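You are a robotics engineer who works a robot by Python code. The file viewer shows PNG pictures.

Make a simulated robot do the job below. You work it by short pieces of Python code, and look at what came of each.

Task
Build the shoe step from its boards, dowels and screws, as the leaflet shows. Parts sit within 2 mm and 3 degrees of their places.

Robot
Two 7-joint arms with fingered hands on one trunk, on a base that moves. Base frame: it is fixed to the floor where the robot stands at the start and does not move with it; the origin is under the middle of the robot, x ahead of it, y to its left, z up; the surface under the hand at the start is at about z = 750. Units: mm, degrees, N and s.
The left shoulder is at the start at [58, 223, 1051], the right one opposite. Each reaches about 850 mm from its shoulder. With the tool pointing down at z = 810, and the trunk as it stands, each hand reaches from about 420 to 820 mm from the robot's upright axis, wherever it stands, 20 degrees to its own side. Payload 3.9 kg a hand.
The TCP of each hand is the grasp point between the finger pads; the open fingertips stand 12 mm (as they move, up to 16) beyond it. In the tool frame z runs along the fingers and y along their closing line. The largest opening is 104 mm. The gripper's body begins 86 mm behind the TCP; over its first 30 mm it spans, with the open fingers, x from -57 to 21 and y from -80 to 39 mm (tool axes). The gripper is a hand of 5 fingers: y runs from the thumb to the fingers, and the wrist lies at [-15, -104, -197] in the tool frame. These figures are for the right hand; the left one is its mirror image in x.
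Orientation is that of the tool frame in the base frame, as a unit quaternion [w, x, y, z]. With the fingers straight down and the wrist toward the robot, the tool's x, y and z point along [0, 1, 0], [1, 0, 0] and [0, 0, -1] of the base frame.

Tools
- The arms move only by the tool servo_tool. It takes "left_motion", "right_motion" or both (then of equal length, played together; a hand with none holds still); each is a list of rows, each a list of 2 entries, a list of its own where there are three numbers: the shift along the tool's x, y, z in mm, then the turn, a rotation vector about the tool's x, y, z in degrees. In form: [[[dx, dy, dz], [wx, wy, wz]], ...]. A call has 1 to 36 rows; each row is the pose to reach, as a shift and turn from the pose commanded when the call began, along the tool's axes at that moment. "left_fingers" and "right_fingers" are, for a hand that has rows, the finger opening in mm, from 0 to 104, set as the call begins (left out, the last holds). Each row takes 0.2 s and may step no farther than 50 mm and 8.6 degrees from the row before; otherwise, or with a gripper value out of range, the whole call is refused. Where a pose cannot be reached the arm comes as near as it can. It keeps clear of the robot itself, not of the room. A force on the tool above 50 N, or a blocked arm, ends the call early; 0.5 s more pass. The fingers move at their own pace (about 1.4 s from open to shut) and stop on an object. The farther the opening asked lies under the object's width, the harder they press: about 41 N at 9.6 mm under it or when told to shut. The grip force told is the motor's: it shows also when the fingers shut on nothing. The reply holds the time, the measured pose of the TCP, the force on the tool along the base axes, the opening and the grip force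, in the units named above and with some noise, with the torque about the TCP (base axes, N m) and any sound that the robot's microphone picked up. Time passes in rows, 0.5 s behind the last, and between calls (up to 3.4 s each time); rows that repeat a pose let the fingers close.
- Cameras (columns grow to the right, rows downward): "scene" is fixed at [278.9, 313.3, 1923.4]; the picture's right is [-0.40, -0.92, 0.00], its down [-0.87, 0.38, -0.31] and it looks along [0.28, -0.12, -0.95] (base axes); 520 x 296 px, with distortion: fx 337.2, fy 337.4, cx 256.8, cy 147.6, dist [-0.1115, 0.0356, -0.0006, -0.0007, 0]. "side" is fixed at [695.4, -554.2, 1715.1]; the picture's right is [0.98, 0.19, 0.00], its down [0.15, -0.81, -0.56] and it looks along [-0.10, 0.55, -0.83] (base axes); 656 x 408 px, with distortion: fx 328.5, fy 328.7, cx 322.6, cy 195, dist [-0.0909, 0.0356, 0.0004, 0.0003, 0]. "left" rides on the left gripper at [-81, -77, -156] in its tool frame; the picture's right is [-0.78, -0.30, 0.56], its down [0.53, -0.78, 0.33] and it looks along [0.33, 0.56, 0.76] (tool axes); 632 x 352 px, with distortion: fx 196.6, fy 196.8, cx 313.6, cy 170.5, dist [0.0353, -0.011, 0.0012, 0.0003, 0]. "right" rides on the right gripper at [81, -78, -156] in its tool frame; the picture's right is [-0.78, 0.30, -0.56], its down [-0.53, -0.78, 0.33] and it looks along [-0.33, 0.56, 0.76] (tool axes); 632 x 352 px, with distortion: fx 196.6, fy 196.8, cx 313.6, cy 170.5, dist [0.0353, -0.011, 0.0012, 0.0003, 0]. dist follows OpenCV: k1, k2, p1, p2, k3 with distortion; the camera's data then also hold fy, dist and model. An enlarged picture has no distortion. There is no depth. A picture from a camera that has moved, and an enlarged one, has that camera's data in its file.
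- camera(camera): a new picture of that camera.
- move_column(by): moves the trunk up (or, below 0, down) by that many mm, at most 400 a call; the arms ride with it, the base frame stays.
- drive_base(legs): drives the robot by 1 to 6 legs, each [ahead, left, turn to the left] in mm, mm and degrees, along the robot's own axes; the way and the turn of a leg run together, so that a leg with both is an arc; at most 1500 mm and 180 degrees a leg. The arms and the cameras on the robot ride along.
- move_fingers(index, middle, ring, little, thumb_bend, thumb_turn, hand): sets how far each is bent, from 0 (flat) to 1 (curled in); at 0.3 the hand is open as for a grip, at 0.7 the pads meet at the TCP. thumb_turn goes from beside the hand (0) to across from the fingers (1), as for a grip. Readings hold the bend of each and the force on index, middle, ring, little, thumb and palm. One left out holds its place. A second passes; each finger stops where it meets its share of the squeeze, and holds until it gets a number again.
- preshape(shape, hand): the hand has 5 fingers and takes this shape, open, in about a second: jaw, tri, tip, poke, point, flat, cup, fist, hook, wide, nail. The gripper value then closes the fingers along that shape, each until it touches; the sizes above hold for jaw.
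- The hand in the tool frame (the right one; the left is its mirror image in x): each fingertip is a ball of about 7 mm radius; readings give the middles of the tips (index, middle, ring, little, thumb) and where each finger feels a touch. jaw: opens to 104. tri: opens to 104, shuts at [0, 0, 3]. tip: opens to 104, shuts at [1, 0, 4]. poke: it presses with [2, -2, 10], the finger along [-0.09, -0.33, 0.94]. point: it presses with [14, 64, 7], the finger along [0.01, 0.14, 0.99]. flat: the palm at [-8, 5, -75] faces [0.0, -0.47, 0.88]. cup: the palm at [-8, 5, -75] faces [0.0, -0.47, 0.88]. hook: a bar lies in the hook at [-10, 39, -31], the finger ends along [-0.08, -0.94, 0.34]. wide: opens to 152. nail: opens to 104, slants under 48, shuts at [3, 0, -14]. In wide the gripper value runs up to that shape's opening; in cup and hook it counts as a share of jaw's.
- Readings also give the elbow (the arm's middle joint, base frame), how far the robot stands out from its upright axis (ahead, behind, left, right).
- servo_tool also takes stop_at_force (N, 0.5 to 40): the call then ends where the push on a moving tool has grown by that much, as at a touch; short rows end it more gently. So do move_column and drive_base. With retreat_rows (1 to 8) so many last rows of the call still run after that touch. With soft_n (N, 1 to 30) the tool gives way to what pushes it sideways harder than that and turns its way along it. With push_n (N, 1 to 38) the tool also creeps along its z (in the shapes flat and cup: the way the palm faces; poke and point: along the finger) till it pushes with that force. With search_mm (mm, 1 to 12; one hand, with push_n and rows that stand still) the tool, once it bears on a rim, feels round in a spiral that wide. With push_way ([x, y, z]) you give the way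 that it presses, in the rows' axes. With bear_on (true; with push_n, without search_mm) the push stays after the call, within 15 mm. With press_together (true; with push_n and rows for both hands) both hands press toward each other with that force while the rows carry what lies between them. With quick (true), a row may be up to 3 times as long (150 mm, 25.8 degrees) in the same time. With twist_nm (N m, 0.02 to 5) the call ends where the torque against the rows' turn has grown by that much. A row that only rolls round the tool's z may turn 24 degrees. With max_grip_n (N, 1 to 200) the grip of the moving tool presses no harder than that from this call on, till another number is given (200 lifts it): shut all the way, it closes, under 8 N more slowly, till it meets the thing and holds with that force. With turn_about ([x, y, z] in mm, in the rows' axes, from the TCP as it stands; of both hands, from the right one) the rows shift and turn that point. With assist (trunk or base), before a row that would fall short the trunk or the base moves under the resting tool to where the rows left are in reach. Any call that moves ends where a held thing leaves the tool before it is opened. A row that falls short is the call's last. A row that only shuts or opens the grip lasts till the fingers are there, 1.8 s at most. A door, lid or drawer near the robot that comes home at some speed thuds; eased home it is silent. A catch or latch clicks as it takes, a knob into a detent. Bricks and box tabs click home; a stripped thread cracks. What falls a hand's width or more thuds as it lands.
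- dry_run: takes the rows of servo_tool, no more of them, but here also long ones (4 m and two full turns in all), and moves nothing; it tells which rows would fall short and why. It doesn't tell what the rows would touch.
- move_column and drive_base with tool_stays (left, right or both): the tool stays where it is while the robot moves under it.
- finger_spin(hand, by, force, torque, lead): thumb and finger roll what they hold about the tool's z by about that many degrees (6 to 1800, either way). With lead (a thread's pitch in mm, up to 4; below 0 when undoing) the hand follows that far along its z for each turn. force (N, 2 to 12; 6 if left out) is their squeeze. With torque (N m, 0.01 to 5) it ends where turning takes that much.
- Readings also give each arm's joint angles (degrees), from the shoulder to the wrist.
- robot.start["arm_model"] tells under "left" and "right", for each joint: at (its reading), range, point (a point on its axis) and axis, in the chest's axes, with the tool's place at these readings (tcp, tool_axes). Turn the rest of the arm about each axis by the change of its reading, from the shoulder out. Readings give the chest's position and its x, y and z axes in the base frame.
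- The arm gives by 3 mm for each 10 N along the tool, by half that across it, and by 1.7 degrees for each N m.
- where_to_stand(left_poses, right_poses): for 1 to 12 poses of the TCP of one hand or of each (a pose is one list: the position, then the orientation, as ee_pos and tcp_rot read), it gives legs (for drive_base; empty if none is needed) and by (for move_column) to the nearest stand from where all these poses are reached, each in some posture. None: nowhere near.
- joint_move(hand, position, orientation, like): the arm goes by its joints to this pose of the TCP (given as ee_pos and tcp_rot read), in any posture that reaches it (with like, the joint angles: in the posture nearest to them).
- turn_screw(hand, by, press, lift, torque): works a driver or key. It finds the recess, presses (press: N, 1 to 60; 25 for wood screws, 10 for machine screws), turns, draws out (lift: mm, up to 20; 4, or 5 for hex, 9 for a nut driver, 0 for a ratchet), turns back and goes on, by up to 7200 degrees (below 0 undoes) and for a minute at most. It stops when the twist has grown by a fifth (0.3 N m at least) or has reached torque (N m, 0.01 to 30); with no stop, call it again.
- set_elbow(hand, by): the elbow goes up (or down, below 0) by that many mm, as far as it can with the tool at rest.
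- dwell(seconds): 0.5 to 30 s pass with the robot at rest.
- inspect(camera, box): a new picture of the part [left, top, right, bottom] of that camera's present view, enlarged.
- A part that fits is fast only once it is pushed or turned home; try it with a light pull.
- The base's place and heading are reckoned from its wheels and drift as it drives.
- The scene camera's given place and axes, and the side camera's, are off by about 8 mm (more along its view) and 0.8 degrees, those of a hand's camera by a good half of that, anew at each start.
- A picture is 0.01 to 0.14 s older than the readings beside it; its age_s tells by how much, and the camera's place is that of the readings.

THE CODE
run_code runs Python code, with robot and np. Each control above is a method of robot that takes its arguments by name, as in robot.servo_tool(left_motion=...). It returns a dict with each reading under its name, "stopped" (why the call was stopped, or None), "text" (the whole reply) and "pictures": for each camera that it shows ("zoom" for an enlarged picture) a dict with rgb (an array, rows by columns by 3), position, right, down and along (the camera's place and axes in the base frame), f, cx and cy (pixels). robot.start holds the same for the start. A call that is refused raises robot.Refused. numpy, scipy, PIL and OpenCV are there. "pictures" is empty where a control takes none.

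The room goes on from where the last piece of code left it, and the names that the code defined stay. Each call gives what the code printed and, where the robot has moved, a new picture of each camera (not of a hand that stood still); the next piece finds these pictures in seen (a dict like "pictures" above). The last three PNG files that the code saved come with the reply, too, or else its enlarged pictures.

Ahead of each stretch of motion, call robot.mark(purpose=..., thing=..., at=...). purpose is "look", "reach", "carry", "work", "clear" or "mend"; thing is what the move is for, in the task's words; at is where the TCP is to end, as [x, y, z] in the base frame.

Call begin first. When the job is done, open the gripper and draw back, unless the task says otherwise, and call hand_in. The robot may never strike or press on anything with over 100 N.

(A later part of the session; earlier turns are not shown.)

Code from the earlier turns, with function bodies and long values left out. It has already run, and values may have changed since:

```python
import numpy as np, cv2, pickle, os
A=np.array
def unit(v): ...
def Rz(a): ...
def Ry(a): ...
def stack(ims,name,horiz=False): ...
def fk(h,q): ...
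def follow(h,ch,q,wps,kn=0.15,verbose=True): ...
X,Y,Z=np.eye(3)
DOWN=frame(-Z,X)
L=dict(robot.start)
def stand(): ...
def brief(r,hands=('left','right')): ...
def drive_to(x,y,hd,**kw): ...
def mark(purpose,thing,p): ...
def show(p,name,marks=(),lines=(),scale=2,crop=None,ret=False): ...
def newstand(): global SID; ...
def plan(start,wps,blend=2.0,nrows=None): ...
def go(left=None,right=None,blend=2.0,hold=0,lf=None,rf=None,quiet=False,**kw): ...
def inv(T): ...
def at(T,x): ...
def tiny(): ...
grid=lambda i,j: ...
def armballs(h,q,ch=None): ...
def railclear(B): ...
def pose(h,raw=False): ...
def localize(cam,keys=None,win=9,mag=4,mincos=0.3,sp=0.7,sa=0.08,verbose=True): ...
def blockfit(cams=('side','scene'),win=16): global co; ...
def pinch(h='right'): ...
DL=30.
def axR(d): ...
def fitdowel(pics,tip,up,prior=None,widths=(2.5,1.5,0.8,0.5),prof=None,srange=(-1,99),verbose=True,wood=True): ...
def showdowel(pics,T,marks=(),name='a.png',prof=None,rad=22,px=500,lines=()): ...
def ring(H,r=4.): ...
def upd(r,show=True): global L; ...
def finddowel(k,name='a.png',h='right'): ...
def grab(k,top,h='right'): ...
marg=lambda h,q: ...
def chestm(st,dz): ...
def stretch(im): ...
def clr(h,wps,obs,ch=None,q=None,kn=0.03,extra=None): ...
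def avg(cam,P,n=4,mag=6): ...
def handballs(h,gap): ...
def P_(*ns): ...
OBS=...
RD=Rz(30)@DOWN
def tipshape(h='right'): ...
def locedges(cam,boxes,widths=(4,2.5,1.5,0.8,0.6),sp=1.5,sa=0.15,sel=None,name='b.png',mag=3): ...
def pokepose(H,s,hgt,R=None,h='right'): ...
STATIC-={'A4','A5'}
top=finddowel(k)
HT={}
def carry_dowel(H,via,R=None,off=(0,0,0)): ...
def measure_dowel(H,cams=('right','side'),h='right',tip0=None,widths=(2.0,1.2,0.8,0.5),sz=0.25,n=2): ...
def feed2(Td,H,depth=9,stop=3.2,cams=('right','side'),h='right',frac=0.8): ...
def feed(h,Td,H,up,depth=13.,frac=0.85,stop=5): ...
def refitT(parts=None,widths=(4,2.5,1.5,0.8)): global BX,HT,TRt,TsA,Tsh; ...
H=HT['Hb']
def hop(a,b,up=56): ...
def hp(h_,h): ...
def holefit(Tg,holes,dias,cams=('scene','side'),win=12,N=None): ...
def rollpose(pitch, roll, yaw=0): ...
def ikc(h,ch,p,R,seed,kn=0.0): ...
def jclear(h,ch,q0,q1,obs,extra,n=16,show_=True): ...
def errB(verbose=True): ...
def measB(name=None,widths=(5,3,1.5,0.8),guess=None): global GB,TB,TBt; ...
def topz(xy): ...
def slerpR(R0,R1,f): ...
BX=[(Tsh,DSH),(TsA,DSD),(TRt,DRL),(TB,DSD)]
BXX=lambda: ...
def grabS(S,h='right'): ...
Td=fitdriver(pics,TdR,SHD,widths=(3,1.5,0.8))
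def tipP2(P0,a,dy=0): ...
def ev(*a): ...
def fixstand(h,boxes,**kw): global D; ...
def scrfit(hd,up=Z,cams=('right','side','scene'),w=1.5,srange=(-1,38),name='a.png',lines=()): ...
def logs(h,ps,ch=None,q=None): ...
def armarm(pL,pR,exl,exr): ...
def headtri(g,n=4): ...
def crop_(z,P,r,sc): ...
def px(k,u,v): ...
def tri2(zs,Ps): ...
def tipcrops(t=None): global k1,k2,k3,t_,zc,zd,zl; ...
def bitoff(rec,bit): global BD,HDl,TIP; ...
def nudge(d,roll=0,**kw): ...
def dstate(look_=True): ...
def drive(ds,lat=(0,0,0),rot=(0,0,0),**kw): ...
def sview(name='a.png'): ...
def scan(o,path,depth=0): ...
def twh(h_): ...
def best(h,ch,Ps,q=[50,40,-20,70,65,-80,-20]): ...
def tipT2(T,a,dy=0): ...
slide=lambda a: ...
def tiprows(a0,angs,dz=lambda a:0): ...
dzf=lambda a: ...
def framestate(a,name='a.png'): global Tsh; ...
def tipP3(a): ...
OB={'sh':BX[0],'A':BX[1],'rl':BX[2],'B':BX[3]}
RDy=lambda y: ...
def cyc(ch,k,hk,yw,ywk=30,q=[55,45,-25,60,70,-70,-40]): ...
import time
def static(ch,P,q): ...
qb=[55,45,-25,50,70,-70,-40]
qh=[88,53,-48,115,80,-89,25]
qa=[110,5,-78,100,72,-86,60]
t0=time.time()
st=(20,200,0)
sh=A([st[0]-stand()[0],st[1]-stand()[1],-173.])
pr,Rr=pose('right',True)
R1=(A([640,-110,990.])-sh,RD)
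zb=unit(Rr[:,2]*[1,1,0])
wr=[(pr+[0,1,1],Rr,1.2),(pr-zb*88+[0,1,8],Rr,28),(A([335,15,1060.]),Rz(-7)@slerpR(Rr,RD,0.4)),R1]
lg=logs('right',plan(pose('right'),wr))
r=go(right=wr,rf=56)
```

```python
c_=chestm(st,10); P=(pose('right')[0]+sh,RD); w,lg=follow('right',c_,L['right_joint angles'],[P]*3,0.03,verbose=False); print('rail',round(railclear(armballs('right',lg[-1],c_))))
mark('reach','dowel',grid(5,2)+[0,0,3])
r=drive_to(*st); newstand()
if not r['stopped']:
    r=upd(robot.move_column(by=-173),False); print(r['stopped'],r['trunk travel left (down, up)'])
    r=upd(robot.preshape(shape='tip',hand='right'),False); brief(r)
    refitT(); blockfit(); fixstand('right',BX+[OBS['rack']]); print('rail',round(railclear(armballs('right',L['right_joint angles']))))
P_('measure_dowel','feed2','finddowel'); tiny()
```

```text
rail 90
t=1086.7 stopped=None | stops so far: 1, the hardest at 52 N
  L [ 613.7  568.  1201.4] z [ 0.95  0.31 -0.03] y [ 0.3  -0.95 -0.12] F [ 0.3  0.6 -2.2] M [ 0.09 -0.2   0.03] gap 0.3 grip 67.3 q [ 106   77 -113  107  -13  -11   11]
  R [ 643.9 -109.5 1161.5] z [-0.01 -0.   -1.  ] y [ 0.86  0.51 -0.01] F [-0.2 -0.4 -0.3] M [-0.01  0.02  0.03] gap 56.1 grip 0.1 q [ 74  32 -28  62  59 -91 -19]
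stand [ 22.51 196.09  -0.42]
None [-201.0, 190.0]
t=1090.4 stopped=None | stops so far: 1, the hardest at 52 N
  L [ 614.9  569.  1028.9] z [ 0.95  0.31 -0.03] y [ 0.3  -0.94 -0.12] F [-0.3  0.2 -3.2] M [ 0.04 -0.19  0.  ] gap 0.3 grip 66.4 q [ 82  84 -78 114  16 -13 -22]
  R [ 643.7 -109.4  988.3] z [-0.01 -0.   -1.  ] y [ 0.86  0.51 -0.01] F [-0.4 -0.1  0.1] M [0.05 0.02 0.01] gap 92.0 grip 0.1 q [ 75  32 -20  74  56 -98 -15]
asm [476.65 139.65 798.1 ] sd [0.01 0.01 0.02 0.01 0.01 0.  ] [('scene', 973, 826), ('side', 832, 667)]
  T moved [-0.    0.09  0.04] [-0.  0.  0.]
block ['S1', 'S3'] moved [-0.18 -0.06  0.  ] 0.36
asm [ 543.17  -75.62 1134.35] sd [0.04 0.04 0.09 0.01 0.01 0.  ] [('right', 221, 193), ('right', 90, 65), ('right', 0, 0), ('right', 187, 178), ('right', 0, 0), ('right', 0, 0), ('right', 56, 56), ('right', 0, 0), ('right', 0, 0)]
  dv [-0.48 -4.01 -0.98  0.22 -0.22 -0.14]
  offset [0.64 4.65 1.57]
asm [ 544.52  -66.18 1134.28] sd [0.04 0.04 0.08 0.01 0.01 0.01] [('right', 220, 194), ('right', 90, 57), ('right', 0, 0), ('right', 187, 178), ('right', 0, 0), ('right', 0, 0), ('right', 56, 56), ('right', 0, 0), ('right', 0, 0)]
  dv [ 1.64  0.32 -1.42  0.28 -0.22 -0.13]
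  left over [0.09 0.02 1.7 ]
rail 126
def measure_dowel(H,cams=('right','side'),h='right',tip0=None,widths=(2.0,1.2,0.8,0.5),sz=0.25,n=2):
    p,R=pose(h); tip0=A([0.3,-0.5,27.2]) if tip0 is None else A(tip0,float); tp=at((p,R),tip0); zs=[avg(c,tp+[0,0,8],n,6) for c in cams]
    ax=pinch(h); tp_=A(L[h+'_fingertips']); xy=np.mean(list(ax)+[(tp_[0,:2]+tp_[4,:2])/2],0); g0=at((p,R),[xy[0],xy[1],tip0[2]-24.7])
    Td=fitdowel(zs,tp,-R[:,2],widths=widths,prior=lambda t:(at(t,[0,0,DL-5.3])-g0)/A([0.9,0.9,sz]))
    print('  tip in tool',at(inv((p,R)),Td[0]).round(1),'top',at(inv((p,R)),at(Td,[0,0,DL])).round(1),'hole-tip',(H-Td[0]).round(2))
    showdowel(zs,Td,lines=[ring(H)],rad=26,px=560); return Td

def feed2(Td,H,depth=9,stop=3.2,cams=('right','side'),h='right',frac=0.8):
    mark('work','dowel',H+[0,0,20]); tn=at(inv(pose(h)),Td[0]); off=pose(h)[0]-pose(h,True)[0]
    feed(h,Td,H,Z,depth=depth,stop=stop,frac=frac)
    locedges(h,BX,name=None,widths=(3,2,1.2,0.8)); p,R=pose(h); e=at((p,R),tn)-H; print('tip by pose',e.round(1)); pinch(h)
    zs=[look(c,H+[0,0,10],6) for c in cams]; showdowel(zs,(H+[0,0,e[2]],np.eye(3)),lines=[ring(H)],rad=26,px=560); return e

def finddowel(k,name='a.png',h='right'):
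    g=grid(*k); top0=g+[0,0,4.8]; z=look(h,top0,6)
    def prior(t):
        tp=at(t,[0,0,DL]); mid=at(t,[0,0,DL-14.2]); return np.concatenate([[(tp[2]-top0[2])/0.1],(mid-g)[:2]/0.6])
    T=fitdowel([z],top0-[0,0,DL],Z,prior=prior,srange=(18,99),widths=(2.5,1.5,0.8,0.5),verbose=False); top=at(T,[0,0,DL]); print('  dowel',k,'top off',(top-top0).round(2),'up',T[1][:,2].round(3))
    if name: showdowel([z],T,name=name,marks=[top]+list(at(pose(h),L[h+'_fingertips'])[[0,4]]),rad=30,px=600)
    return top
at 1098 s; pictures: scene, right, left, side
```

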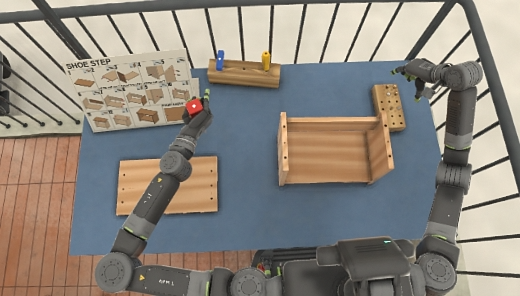

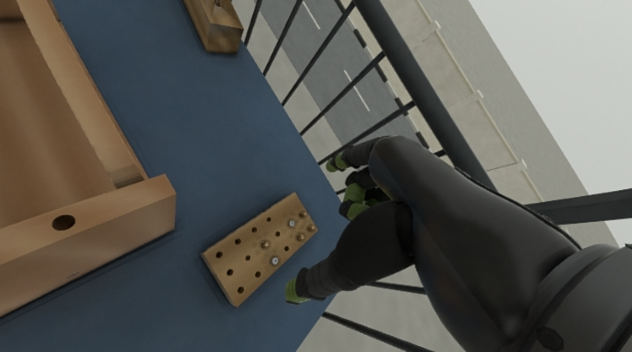

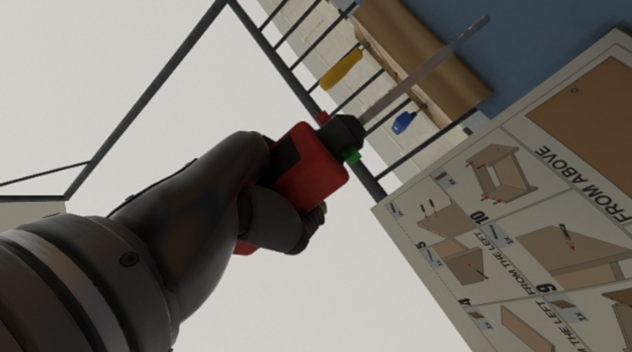

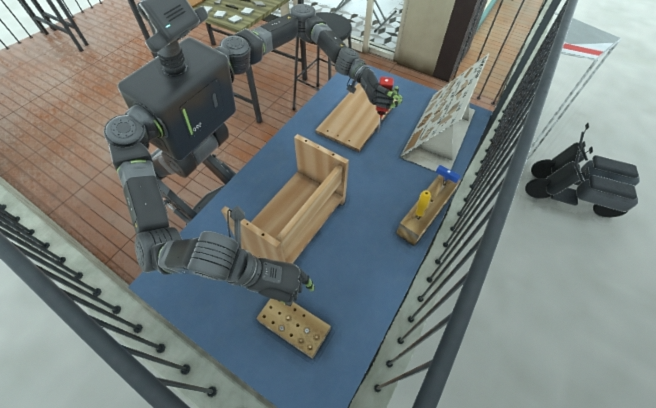

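```python
def over_dowel(k,pre=(),Rk=None,hold=2):
    global top
    Rk=RD if Rk is None else Rk; g_=grid(*k)+[0,0,4.8]
    ws=list(pre)+[(g_+[-8,14,75],Rk),(g_+[0,0,21],Rk,14)]
    clr('right',ws,OB,extra=tipshape()); mark('reach','dowel',g_); r=go(right=ws,rf=18,hold=hold)
    if r['stopped']: return False
    dv=localize('right',keys=[s_ for s_ in STATIC if s_[0]=='S']); top=finddowel(k,name='c.png')
    return dv is not None and np.abs(top-g_).max()<1.6
ok=over_dowel((5,2)); print(ok)
```

```text
err 0.0 marg 20 {'sh': 192, 'A': 368, 'rl': 109, 'B': 75} rail 99 end [ 83  25 -32  23  64 -67 -46]
t=1100.2 stopped=None | right joints allow a turn about the tool's z of: [100.0, 0.0] | stops so far: 1, the hardest at 52 N
  R [ 738.9 -160.5  829.6] z [ 0.01  0.   -1.  ] y [0.87 0.49 0.01] F [-0.2 -0.1  0.7] M [ 0.03  0.03 -0.01] gap 16.9 grip 0.0 q [ 80  24 -21  25  53 -69 -46]
  loc right ['S1', 'S3'] dv [ 0.77 -0.82  0.5   0.06  0.01 -0.04] rms 0.05 max 0.06
  dowel (5, 2) top off [-0.98 -0.71  0.  ] up [-0.08  0.04  1.  ]
True
at 1100 s; pictures: scene, right, side, c.png
```

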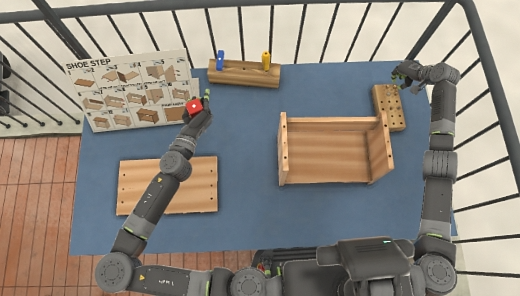

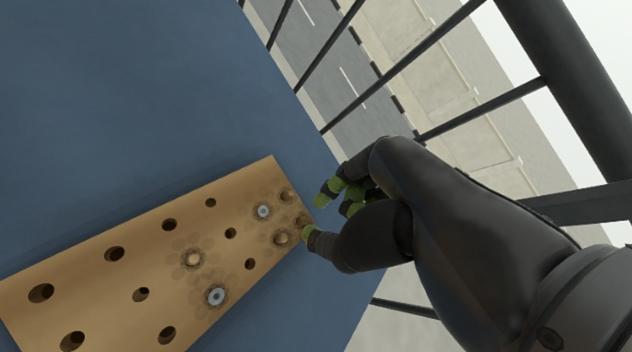

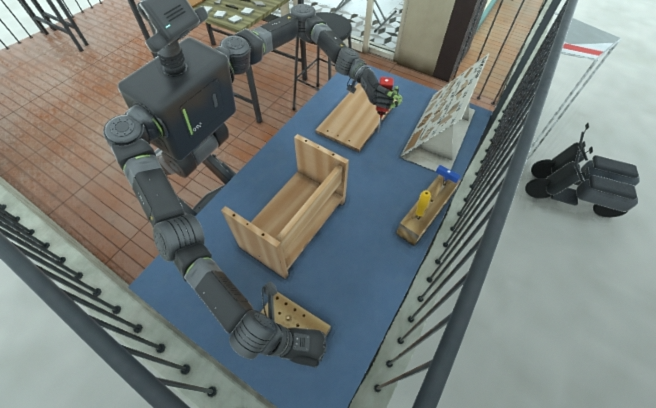

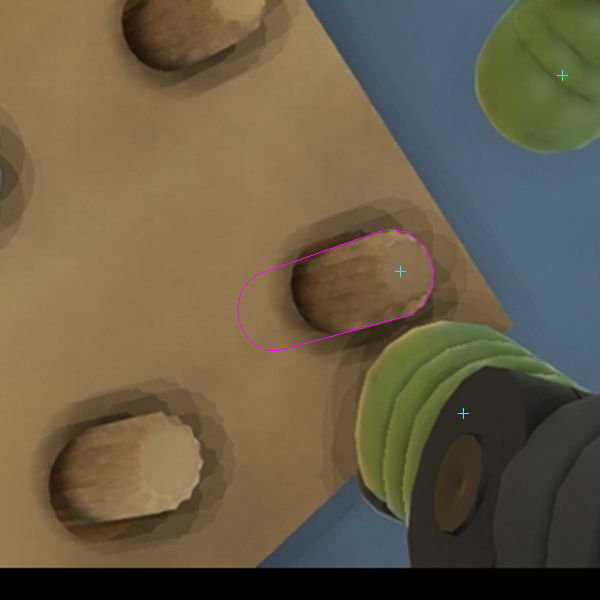

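```python
def fetch(k,Hk,via,R=None,cams=('right','side')):
    global H,Td
    ok=grab(k,top); print(ok,L['right_finger_gap'],L['right_grasp_force'])
    if not ok: return False
    r=carry_dowel(HT[Hk],via,R)
    if r['stopped']: return False
    print('rail',round(railclear(armballs('right',L['right_joint angles']))))
    refitT(); H=HT[Hk]; locedges('right',BX,name=None); Td=measure_dowel(H,cams=cams,tip0=(0,-0.7,27.6),widths=(1.5,1.0,0.6,0.4),sz=0.6); return True
ok=fetch((5,2),'Af',[(690,-105,990),(590,50,1045)])
```

```text
aim error [ 0.21 -0.63  0.96] F [ 1.  -0.4  0.4]
  tips [[1.8, 7.3, 5.2], [0.8, -9.7, 3.5]] touch [[0.7, 5.1, 5.1], [1.1, -4.0, 2.6]] axis [[-1.1, 1.5], [1.3, -0.0]] F 6.6 6.1
True 0.9 6.4
  err 0.0 marg 16 {'b0': 172, 'b1': 4, 'b2': 59, 'b3': 61} rail 97 end [106   9 -75 109  69 -90  69]
t=1109.6 stopped=None | right joints allow a turn about the tool's z of: [100.0, -160.0] | stops so far: 1, the hardest at 52 N
  R [ 428.   300.8 1008.4] z [ 0.   -0.01 -1.  ] y [ 0.87  0.5  -0.  ] F [ 0.  -0.6 -0.6] M [-0.02 -0.01  0.  ] gap 0.5 grip 5.6 q [105   9 -73 109  68 -92  68]
rail 286
asm [476.67 139.52 798.08] sd [0.01 0.01 0.02 0.01 0.01 0.  ] [('scene', 776, 574), ('side', 962, 771)]
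  T moved [ 0.02 -0.14 -0.02] [ 0.    0.01 -0.  ]
asm [ 327.92  341.6  1153.93] sd [0.1  0.07 0.07 0.01 0.02 0.01] [('right', 0, 0), ('right', 0, 0), ('right', 0, 0), ('right', 0, 0), ('right', 182, 139), ('right', 0, 0), ('right', 0, 0), ('right', 412, 375), ('right', 73, 55)]
  dv [ 0.81  2.16 -1.57  0.11 -0.3  -0.13]
  tips [[1.4, 7.3, 3.9], [0.3, -11.1, 2.6]] touch [[1.2, 3.2, 4.4], [0.5, -4.6, 4.7]] axis [[1.0, -0.8], [0.6, -0.6]] F 5.9 6.0
dowel tip [423.28 299.5  980.56] up [ 0.11 -0.09  0.99] sd [0.06 0.06 0.08 0.27 0.32] [('right', 66, 25), ('side', 56, 38)]
  tip in tool [ 1.6 -2.3 28.3] top [-2.3 -1.  -1.4] hole-tip [ 5.02  1.96 -6.5 ]
at 1110 s; pictures: scene, right, side, a.png
```

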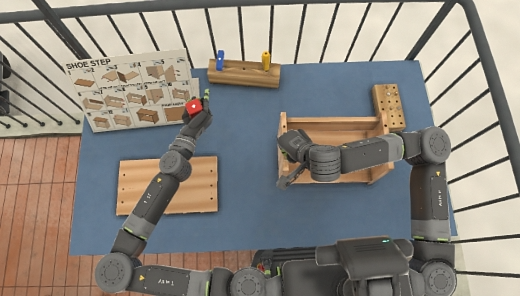

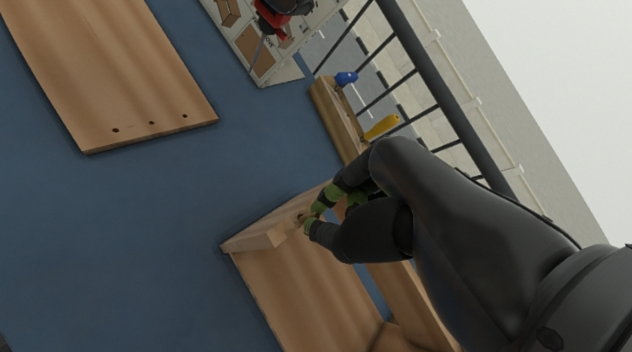

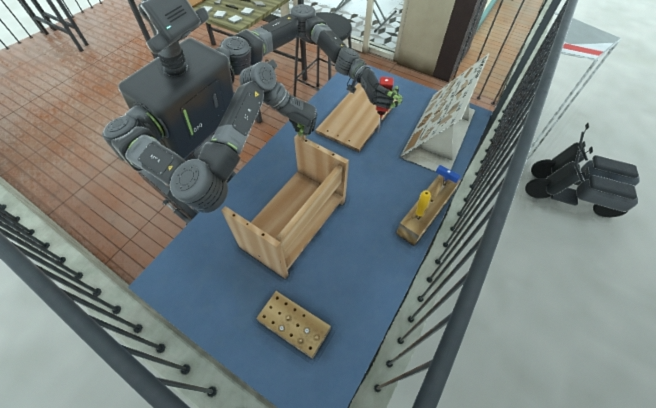

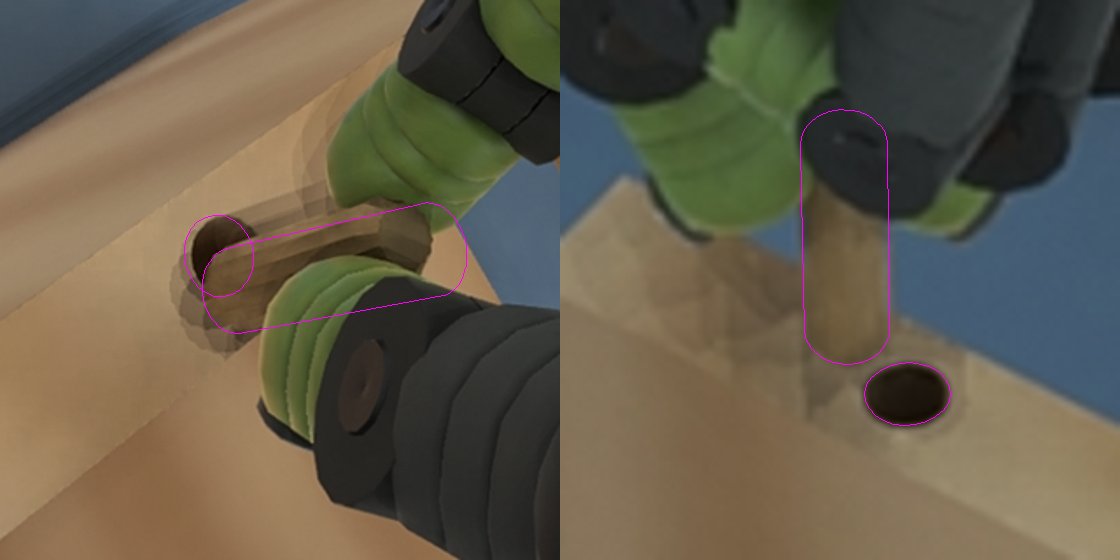

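```python
def measure2(H,cams=('right','side'),tips=((0.5,-0.7),(0.5,-2.5),(2.5,-2.5),(-1.5,-2.5),(0.5,1.5)),sxy=0.35,name='a.png'):
    p,R=pose('right'); zs=[avg(c,at((p,R),[0,0,19]),3,6) for c in cams]; ax=pinch('right'); tp_=A(L['right_fingertips'])
    xy=np.mean(list(ax)+[(tp_[0,:2]+tp_[4,:2])/2]*2,0); g0=at((p,R),[xy[0],xy[1],3.3]); out=[]
    for tx,ty in tips:
        tp=at((p,R),[tx,ty,28.]); T_=fitdowel(zs,tp,unit(g0-tp),widths=(1.2,0.8,0.5,0.4),prior=lambda t:(at(t,[0,0,DL-5.3])-g0)/A([sxy,sxy,0.6]),verbose=False); out.append(T_)
        print('   tip in tool',at(inv((p,R)),T_[0]).round(1),'up',T_[1][:,2].round(2),'hole-tip',(H-T_[0]).round(1))
    d=A([o[0] for o in out]); T_=out[int(np.argmin([np.median(np.linalg.norm(d-x,axis=1)) for x in d]))]; showdowel(zs,T_,lines=[ring(H)],rad=26,px=560,name=name); return T_
Td=measure2(H); print((H-Td[0]).round(2))
zz=avg('right',at(pose('right'),[0,0,18]),3,6); stretch(show(zz,None,crop=(at(pose('right'),[0,0,18]),130),scale=3)).save('b.png')
```

```text
tips [[1.4, 7.3, 3.9], [0.3, -11.1, 2.6]] touch [[1.2, 3.2, 4.4], [0.5, -4.6, 4.7]] axis [[1.0, -0.8], [0.6, -0.6]] F 5.9 6.0
   tip in tool [ 1.2 -1.7 28.5] up [-0.05  0.01  1.  ] hole-tip [ 4.2  2.  -6.3]
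   tip in tool [ 1.6 -2.3 28.3] up [ 0.11 -0.07  0.99] hole-tip [ 5.1  1.9 -6.5]
   tip in tool [ 1.4 -1.8 28.7] up [-0.04  0.01  1.  ] hole-tip [ 4.5  1.9 -6.2]
   tip in tool [-1.6 -2.1 29. ] up [-0.04  0.11  0.99] hole-tip [ 3.3  4.6 -5.8]
   tip in tool [ 0.7  0.8 28.9] up [-0.12 -0.04  0.99] hole-tip [ 1.9  1.2 -5.9]
[ 4.51  1.9  -6.15]
at 1110 s; pictures: a.png, b.png
```

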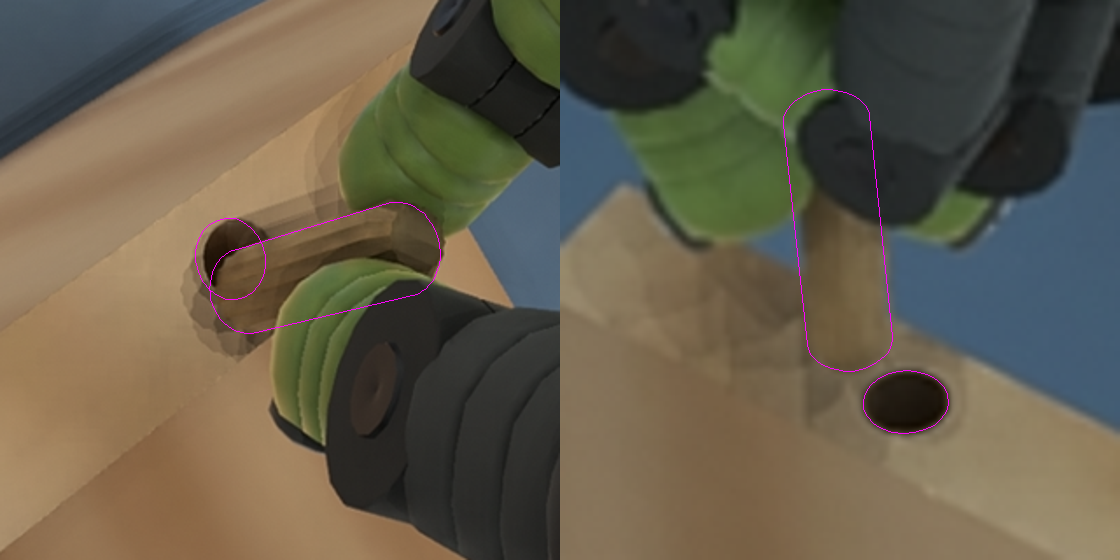

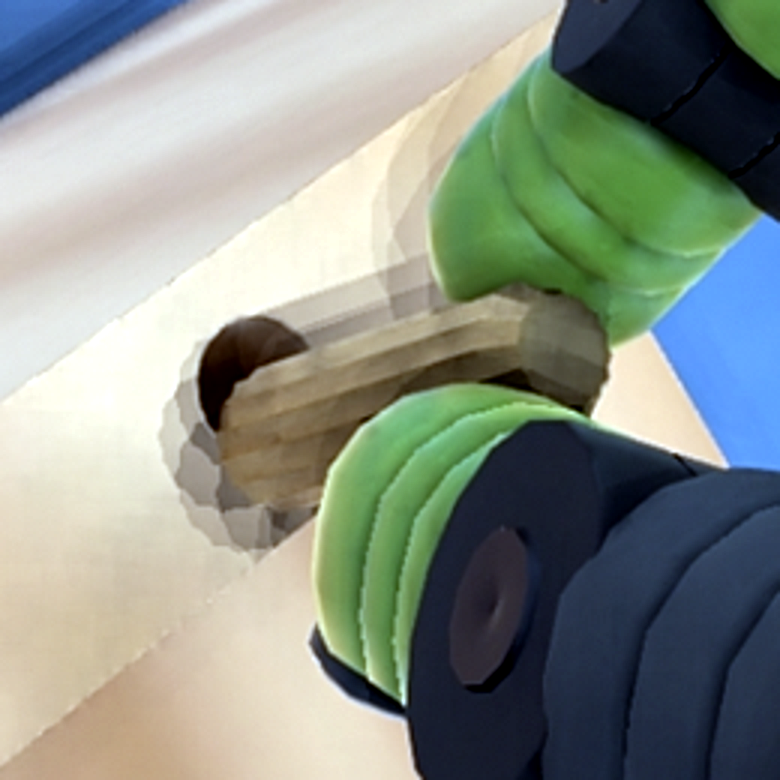

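```python
P_('feed')
Td=(Td[0],axR(unit(Td[1][:,2]+Z))); e=feed2(Td,H)
```

```text
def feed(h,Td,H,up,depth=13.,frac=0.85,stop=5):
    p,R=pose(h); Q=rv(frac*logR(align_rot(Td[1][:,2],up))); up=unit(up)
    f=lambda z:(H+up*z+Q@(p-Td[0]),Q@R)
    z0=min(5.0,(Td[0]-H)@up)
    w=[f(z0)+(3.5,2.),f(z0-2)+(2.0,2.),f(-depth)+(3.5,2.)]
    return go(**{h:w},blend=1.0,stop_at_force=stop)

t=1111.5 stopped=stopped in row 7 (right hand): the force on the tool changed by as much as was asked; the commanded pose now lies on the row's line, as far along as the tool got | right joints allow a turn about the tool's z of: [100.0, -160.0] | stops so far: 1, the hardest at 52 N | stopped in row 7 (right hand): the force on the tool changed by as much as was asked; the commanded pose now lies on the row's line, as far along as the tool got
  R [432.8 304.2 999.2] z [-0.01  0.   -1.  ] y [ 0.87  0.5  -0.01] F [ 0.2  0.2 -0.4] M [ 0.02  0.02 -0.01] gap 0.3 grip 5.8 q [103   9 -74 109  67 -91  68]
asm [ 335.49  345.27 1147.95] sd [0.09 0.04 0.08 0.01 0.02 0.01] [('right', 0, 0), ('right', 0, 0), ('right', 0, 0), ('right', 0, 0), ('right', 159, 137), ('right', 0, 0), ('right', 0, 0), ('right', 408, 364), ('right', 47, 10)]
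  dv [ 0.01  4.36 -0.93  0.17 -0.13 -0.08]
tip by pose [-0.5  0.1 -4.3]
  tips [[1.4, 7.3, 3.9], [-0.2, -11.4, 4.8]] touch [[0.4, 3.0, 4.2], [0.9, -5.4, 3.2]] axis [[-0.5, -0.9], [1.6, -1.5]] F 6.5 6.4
at 1112 s; pictures: scene, right, side, a.png
```

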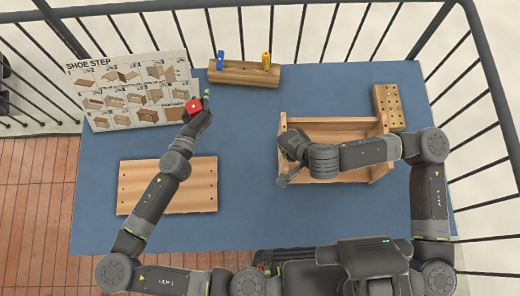

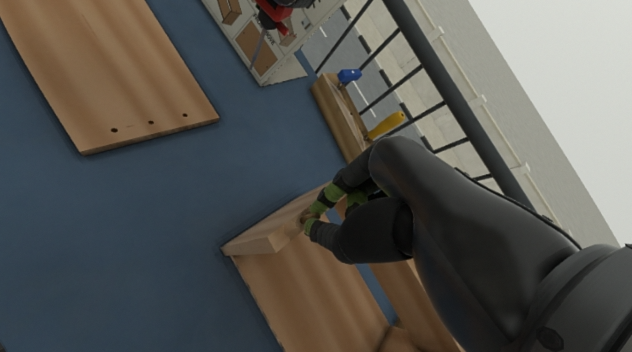

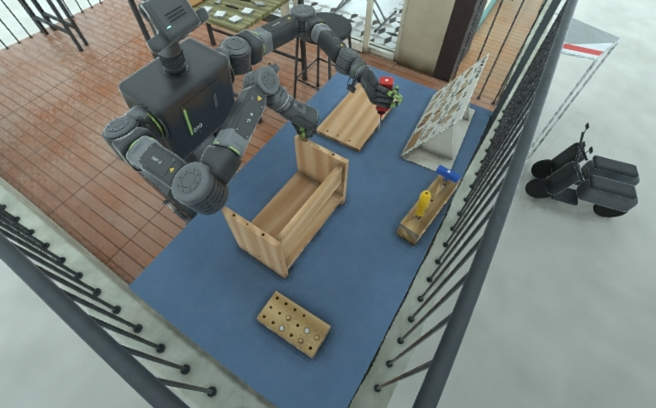

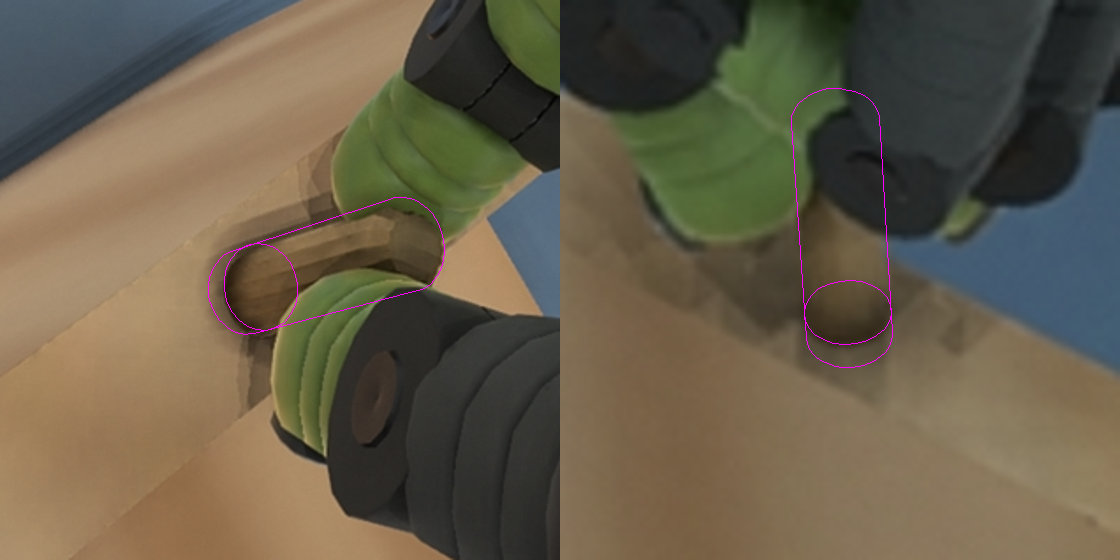

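```python
def leave(via):
    p,R0=pose('right',True); return [(p+[0,0,1],R0,0.5),(p+[0,0,26],R0,13)]+[(A(v,float),RD) for v in via]
def fetch(k,Hk,via,R=None,cams=('right','side'),off=(0,0,0)):
    global H,Td
    ok=grab(k,top); print(ok,L['right_finger_gap'],L['right_grasp_force'])
    if not ok: return False
    r=carry_dowel(HT[Hk],via,R,off)
    if r['stopped']: return False
    print('rail',round(railclear(armballs('right',L['right_joint angles']))))
    refitT(); H=HT[Hk]; locedges('right',BX,name=None); Td=measure2(H,cams=cams); print((H-Td[0]).round(2)); return True
ok=over_dowel((5,1),leave([(590,50,1040),(690,-90,985)]))
if ok: ok=fetch((5,1),'Ab',[(700,-85,990),(620,80,1045)],off=(2.5,1,0))
```

```text
err 0.0 marg 29 {'sh': 175, 'A': 7, 'rl': 64, 'B': 60} rail 110 end [ 87  31 -69  32  93 -59 -36]
t=1119.1 stopped=None | right joints allow a turn about the tool's z of: [100.0, 0.0] | stops so far: 1, the hardest at 52 N
  R [ 740.2 -128.7  833.4] z [-0. -0. -1.] y [ 0.86  0.5  -0.01] F [ 0.2 -0.9  0.2] M [0.04 0.01 0.02] gap 18.1 grip 0.0 q [ 85  30 -60  33  85 -62 -36]
  loc right ['S1', 'S3'] dv [ 0.36  0.07  0.34  0.    0.01 -0.01] rms 0.01 max 0.02
  dowel (5, 1) top off [ 0.39 -1.    0.01] up [ 0.01 -0.    1.  ]
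  aim error [1.18 0.36 0.09] F [ 0.3 -0.7  1.1]
  aim error [-0.41 -0.37  0.02]
  tips [[0.3, 6.7, 3.7], [-0.1, -10.8, 2.1]] touch [[1.3, 4.0, 6.0], [0.8, -4.5, 3.1]] axis [[2.7, 0.2], [1.4, -0.5]] F 7.4 4.9
True 4.0 5.5
  err 0.0 marg 29 {'b0': 160, 'b1': 4, 'b2': 32, 'b3': 64} rail 122 end [107   9 -78  90  70 -80  52]
t=1128.5 stopped=None | right joints allow a turn about the tool's z of: [90.0, -110.0] | stops so far: 1, the hardest at 52 N
  R [ 531.4  299.4 1010.1] z [-0.  0. -1.] y [0.87 0.5  0.  ] F [0.2 0.1 0.3] M [-0.04  0.    0.02] gap 4.4 grip 5.9 q [102   8 -73  90  66 -84  50]
rail 283
asm [476.65 139.54 798.08] sd [0.01 0.01 0.02 0.01 0.01 0.  ] [('scene', 618, 476), ('side', 973, 765)]
  T moved [-0.02  0.02  0.  ] [ 0.01  0.01 -0.02]
asm [ 431.52  339.09 1156.39] sd [0.08 0.03 0.06 0.01 0.01 0.01] [('right', 0, 0), ('right', 0, 0), ('right', 0, 0), ('right', 0, 0), ('right', 132, 110), ('right', 0, 0), ('right', 142, 136), ('right', 277, 237), ('right', 0, 0)]
  dv [ 0.72  2.41 -1.34  0.17 -0.11 -0.13]
  tips [[0.3, 6.7, 3.7], [0.2, -11.3, 1.6]] touch [[1.5, 3.6, 3.9], [1.0, -5.4, 1.6]] axis [[2.9, -0.1], [1.5, -1.4]] F 5.9 5.9
   tip in tool [ 0.6 -1.2 28.8] up [-0.04 -0.02  1.  ] hole-tip [-0.5 -0.3 -7.8]
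   tip in tool [-0.1 -1.9 28.2] up [-0.04  0.03  1.  ] hole-tip [-0.2  0.7 -8.4]
   tip in tool [ 2.9 -2.3 28.8] up [ 0.05 -0.07  1.  ] hole-tip [ 1.7 -1.7 -7.8]
   tip in tool [-0.2 -1.9 28.3] up [-0.05  0.03  1.  ] hole-tip [-0.3  0.8 -8.3]
   tip in tool [ 0.6  1.8 29.6] up [-0.11 -0.09  0.99] hole-tip [-3.1 -1.8 -6.9]
[-0.27  0.8  -8.25]
at 1129 s; pictures: scene, right, side, c.png, a.png
```

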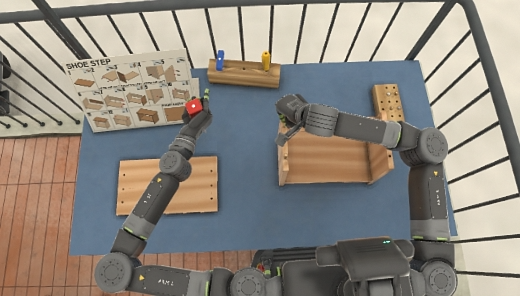

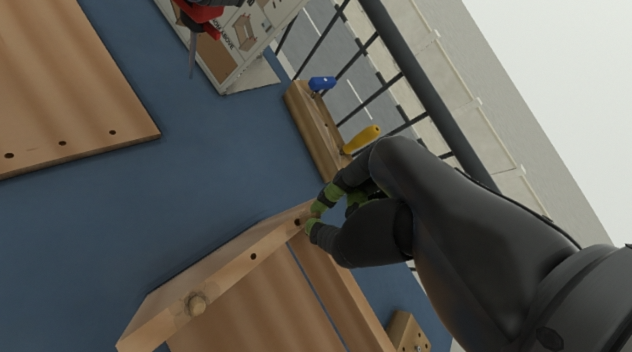

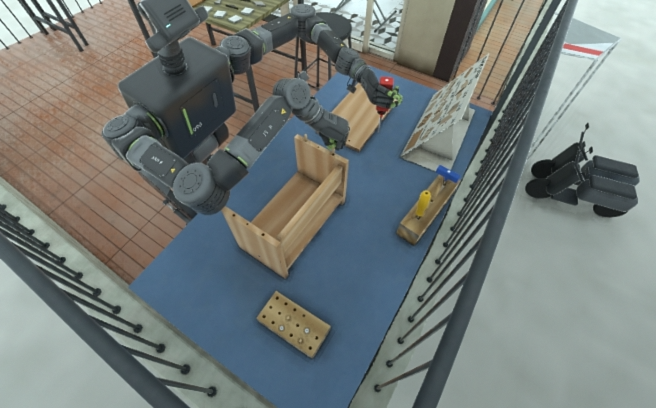

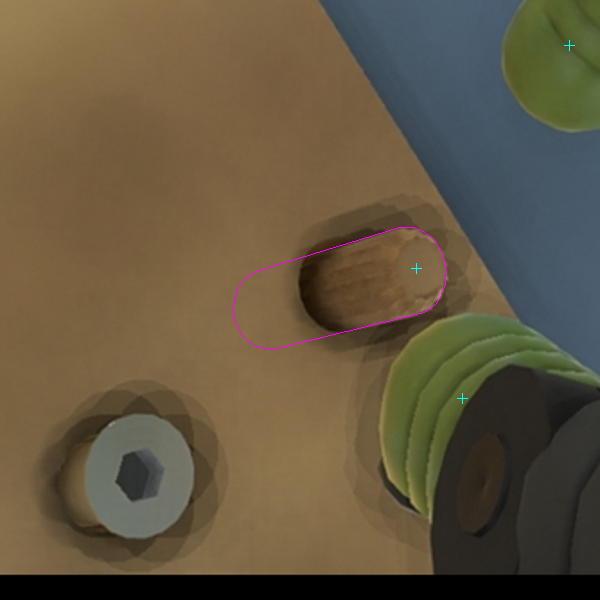

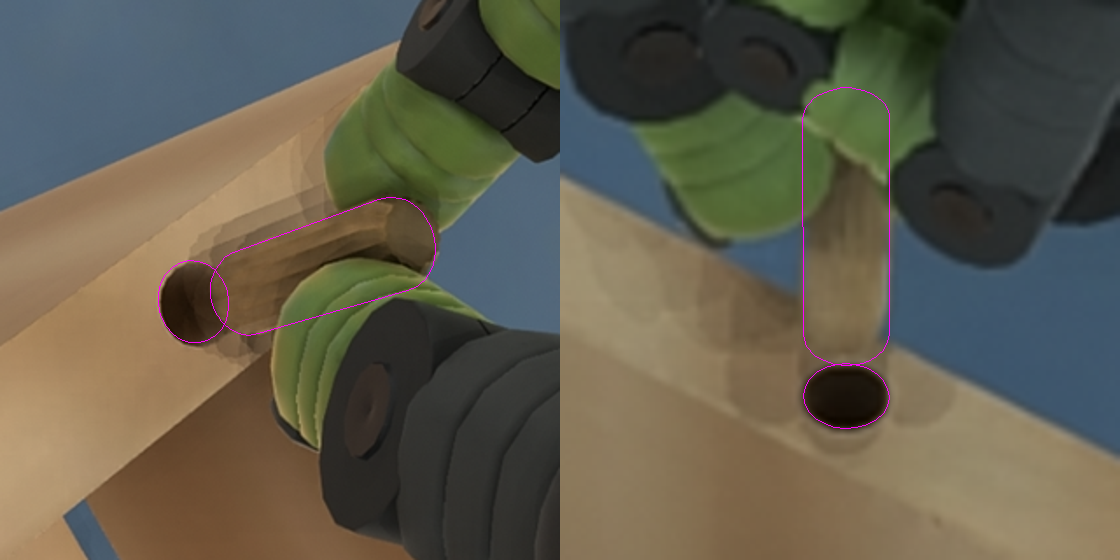

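```python
e=feed2(Td,H)
```

```text
t=1130.6 stopped=stopped in row 7 (right hand): the force on the tool changed by as much as was asked; the commanded pose now lies on the row's line, as far along as the tool got | right joints allow a turn about the tool's z of: [90.0, -110.0] | stops so far: 1, the hardest at 52 N | stopped in row 7 (right hand): the force on the tool changed by as much as was asked; the commanded pose now lies on the row's line, as far along as the tool got
  R [532.  300.2 996. ] z [-0.04  0.03 -1.  ] y [ 0.87  0.5  -0.02] F [ 0.8 -0.9  1.5] M [-0.02 -0.02 -0.01] gap 4.5 grip 5.9 q [100   9 -72  90  66 -83  50]
asm [ 438.63  336.66 1146.46] sd [0.11 0.04 0.07 0.01 0.02 0.01] [('right', 0, 0), ('right', 0, 0), ('right', 0, 0), ('right', 0, 0), ('right', 126, 103), ('right', 0, 0), ('right', 133, 129), ('right', 267, 211), ('right', 0, 0)]
  dv [ 0.84  3.24 -2.34  0.17  0.01 -0.06]
tip by pose [-0.7 -0.2 -5. ]
  tips [[0.3, 6.7, 3.7], [0.2, -11.3, 1.6]] touch [[1.5, 3.0, 4.1], [-0.8, -4.2, 1.9]] axis [[2.7, -0.8], [-1.4, -0.2]] F 6.3 6.1
at 1131 s; pictures: scene, right, side, a.png
```

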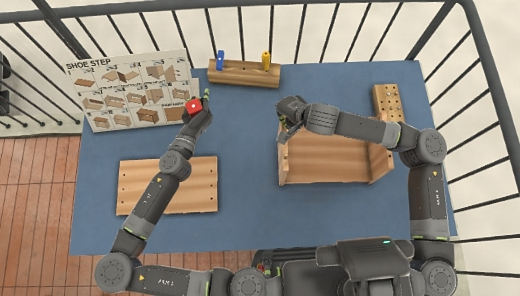

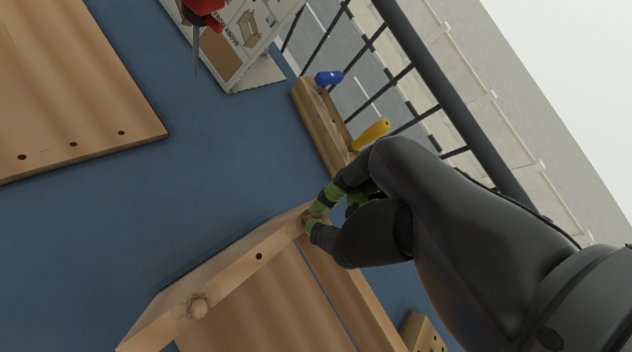

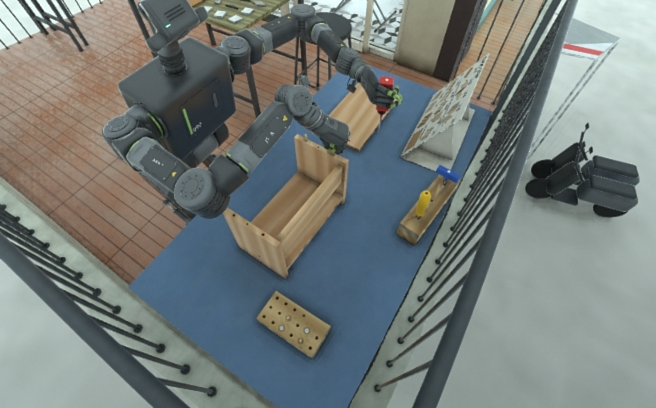

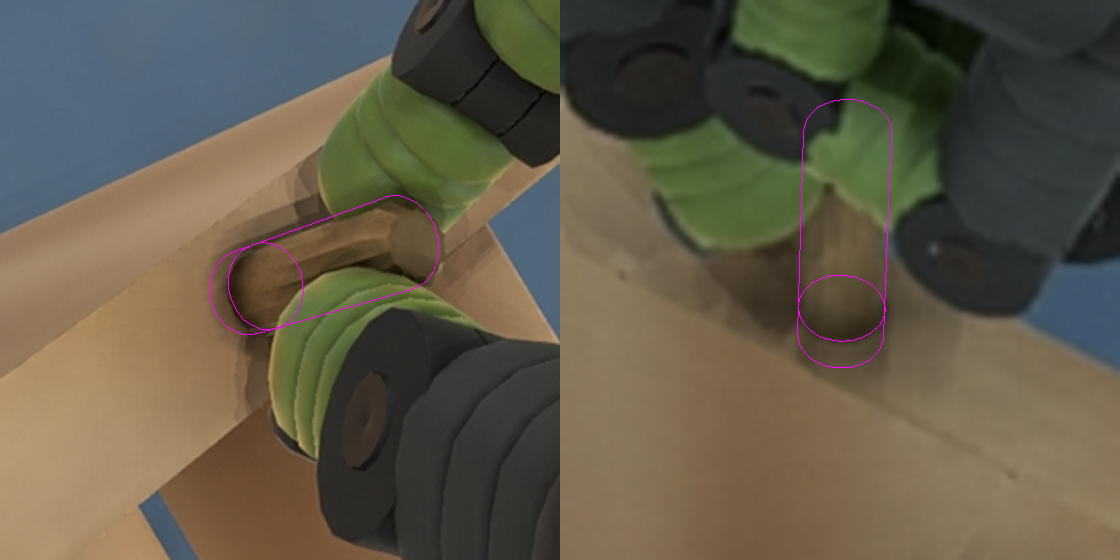

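```python
ok=over_dowel((4,2),leave([(620,80,1040),(685,-100,985)]))
if ok: ok=fetch((4,2),'Bb',[(655,-115,1005)],off=(1,0.5,0))
```

```text
err 0.0 marg 32 {'sh': 174, 'A': 6, 'rl': 30, 'B': 72} rail 92 end [ 83  40 -67  45  92 -60 -33]
t=1138.5 stopped=None | right joints allow a turn about the tool's z of: [120.0, -20.0] | stops so far: 1, the hardest at 52 N
  R [ 708.5 -158.5  830.9] z [ 0. -0. -1.] y [ 0.87  0.5  -0.  ] F [ 1.1  0.3 -1. ] M [-0.03 -0.01  0.02] gap 16.6 grip 0.1 q [ 80  39 -59  46  85 -62 -32]
  loc right ['S1', 'S3'] dv [ 2.07 -0.08 -0.15  0.02  0.03 -0.04] rms 0.04 max 0.05
  dowel (4, 2) top off [-0.25  0.67  0.  ] up [-0.07  0.02  1.  ]
  aim error [-0.54  0.03  0.66] F [-0.1 -0.  -0.1]
  tips [[0.9, 5.4, 3.8], [0.8, -12.7, 3.5]] touch [[0.8, 1.3, 5.4], [-1.0, -6.4, 2.3]] axis [[0.7, -2.7], [-2.1, -2.6]] F 8.4 6.5
True 0.1 5.9
  err 0.0 marg 30 {'b0': 165, 'b1': 286, 'b2': 32, 'b3': 4} rail 46 end [ 93  59 -61 111  84 -80  21]
t=1145.7 stopped=None | right joints allow a turn about the tool's z of: [170.0, -170.0] | stops so far: 1, the hardest at 52 N
  R [ 514.6  -23.8 1010.4] z [-0.  0. -1.] y [0.87 0.5  0.  ] F [ 0.5 -0.7 -0.2] M [ 0.04 -0.01  0.03] gap 3.0 grip 2.9 q [ 91  59 -58 111  83 -81  21]
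rail 44
asm [476.62 139.48 798.16] sd [0.01 0.01 0.02 0.01 0.01 0.  ] [('scene', 974, 806), ('side', 850, 655)]
  T moved [-0.02 -0.06  0.08] [-0.09 -0.05  0.01]
asm [ 412.45   14.3  1156.91] sd [0.06 0.07 0.06 0.02 0.01 0.01] [('right', 151, 136), ('right', 69, 69), ('right', 0, 0), ('right', 56, 56), ('right', 271, 231), ('right', 0, 0), ('right', 118, 118), ('right', 39, 39), ('right', 0, 0)]
  dv [ 1.17  0.24  0.23  0.   -0.04 -0.2 ]
  tips [[2.5, 7.9, 5.2], [1.4, -11.2, 2.8]] touch [[0.3, 3.0, 4.1], [0.2, -4.4, 3.5]] axis [[-1.3, -0.6], [-0.5, -0.5]] F 2.6 2.7
   tip in tool [ 0.7 -1.2 26. ] up [ 0.01 -0.03  1.  ] hole-tip [  1.1   2.8 -10.6]
   tip in tool [-0.7 -2.2 28. ] up [ 0.05 -0.01  1.  ] hole-tip [ 1.2  4.5 -8.6]
   tip in tool [ 5.1 -3.1 25.9] up [ 0.16 -0.15  0.97] hole-tip [  4.9  -0.  -10.6]
   tip in tool [-0.6 -2.1 27.8] up [ 0.02 -0.03  1.  ] hole-tip [ 1.2  4.3 -8.8]
   tip in tool [ 1.4  0.5 25.6] up [-0.04 -0.08  1.  ] hole-tip [ -0.1   1.3 -11. ]
[  1.07   2.79 -10.63]
at 1146 s; pictures: scene, right, side, c.png, a.png
```

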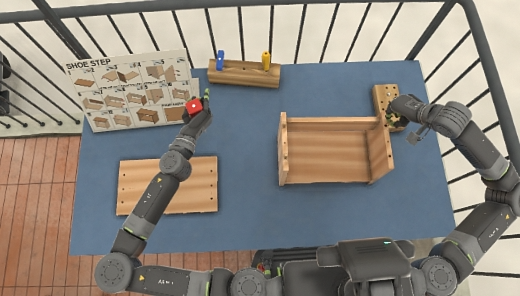

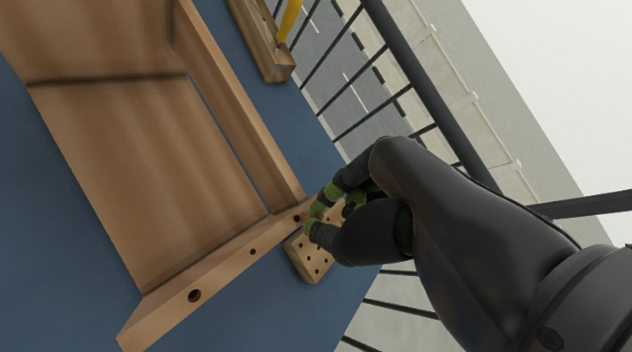

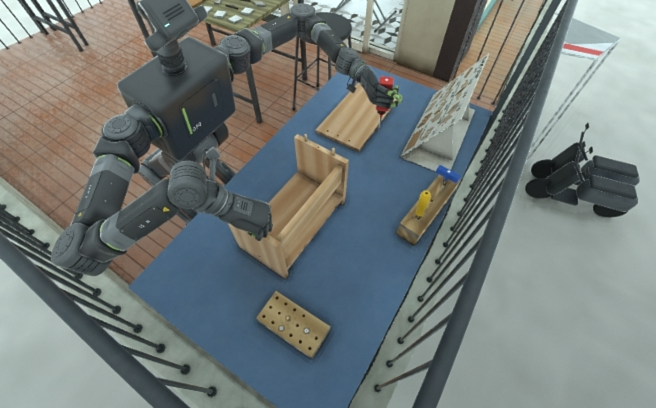

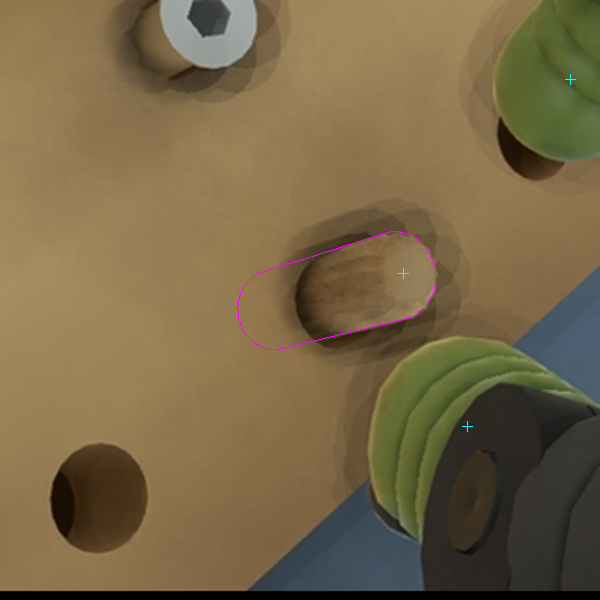

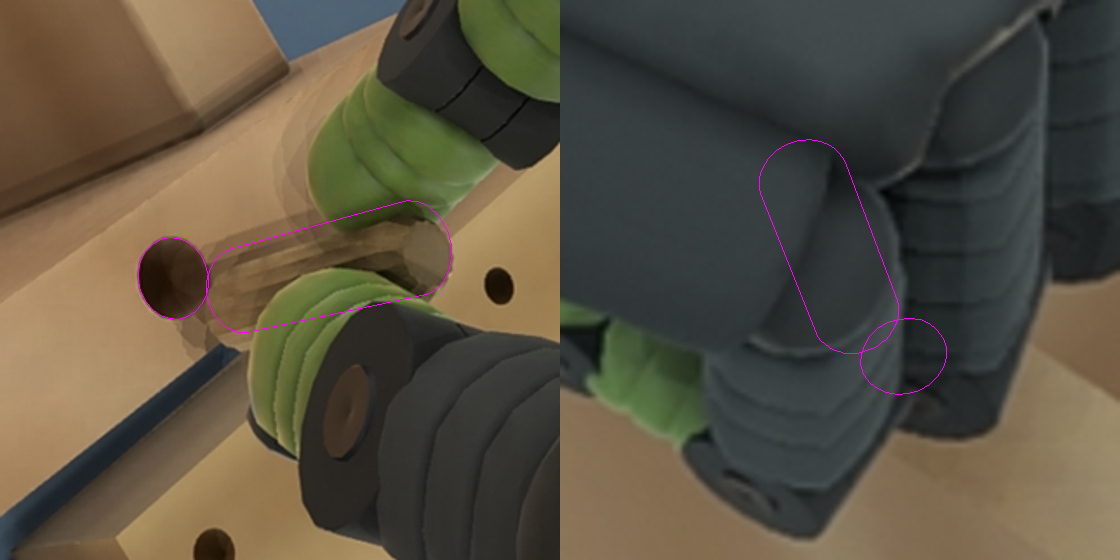

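```python
Td=measure2(H,cams=('right','scene'),tips=((0.5,-3.5),(-1,-3.5),(2,-3.5),(0.5,-5),(0.5,-2)),sxy=0.6); print((H-Td[0]).round(2))
zz=avg('right',at(pose('right'),[0,0,18]),3,6); z2=avg('scene',at(pose('right'),[0,0,18]),4,6)
stack([stretch(show(zz,None,crop=(at(pose('right'),[0,0,18]),130),scale=3)),stretch(show(z2,None,crop=(at(pose('right'),[0,0,18]),43),scale=9))],'b.png',True)
```

```text
tips [[2.5, 7.9, 5.2], [1.4, -11.2, 2.8]] touch [[0.3, 3.0, 4.1], [0.2, -4.4, 3.5]] axis [[-1.3, -0.6], [-0.5, -0.5]] F 2.6 2.7
   tip in tool [-0.4 -2.3 27.5] up [ 0.04 -0.01  1.  ] hole-tip [ 1.5  4.3 -9. ]
   tip in tool [-0.2 -2.6 26.8] up [0.04 0.   1.  ] hole-tip [ 1.8  4.3 -9.8]
   tip in tool [ 2.8 -3.7 26.6] up [ 0.14 -0.07  0.99] hole-tip [  4.2   2.2 -10. ]
   tip in tool [-0.1 -2.7 26.8] up [ 0.04 -0.    1.  ] hole-tip [ 1.9  4.2 -9.8]
   tip in tool [ 1.3 -2.4 26.4] up [ 0.06 -0.05  1.  ] hole-tip [  2.4   2.9 -10.1]
[ 1.8   4.3  -9.76]
at 1146 s; pictures: a.png, b.png
```

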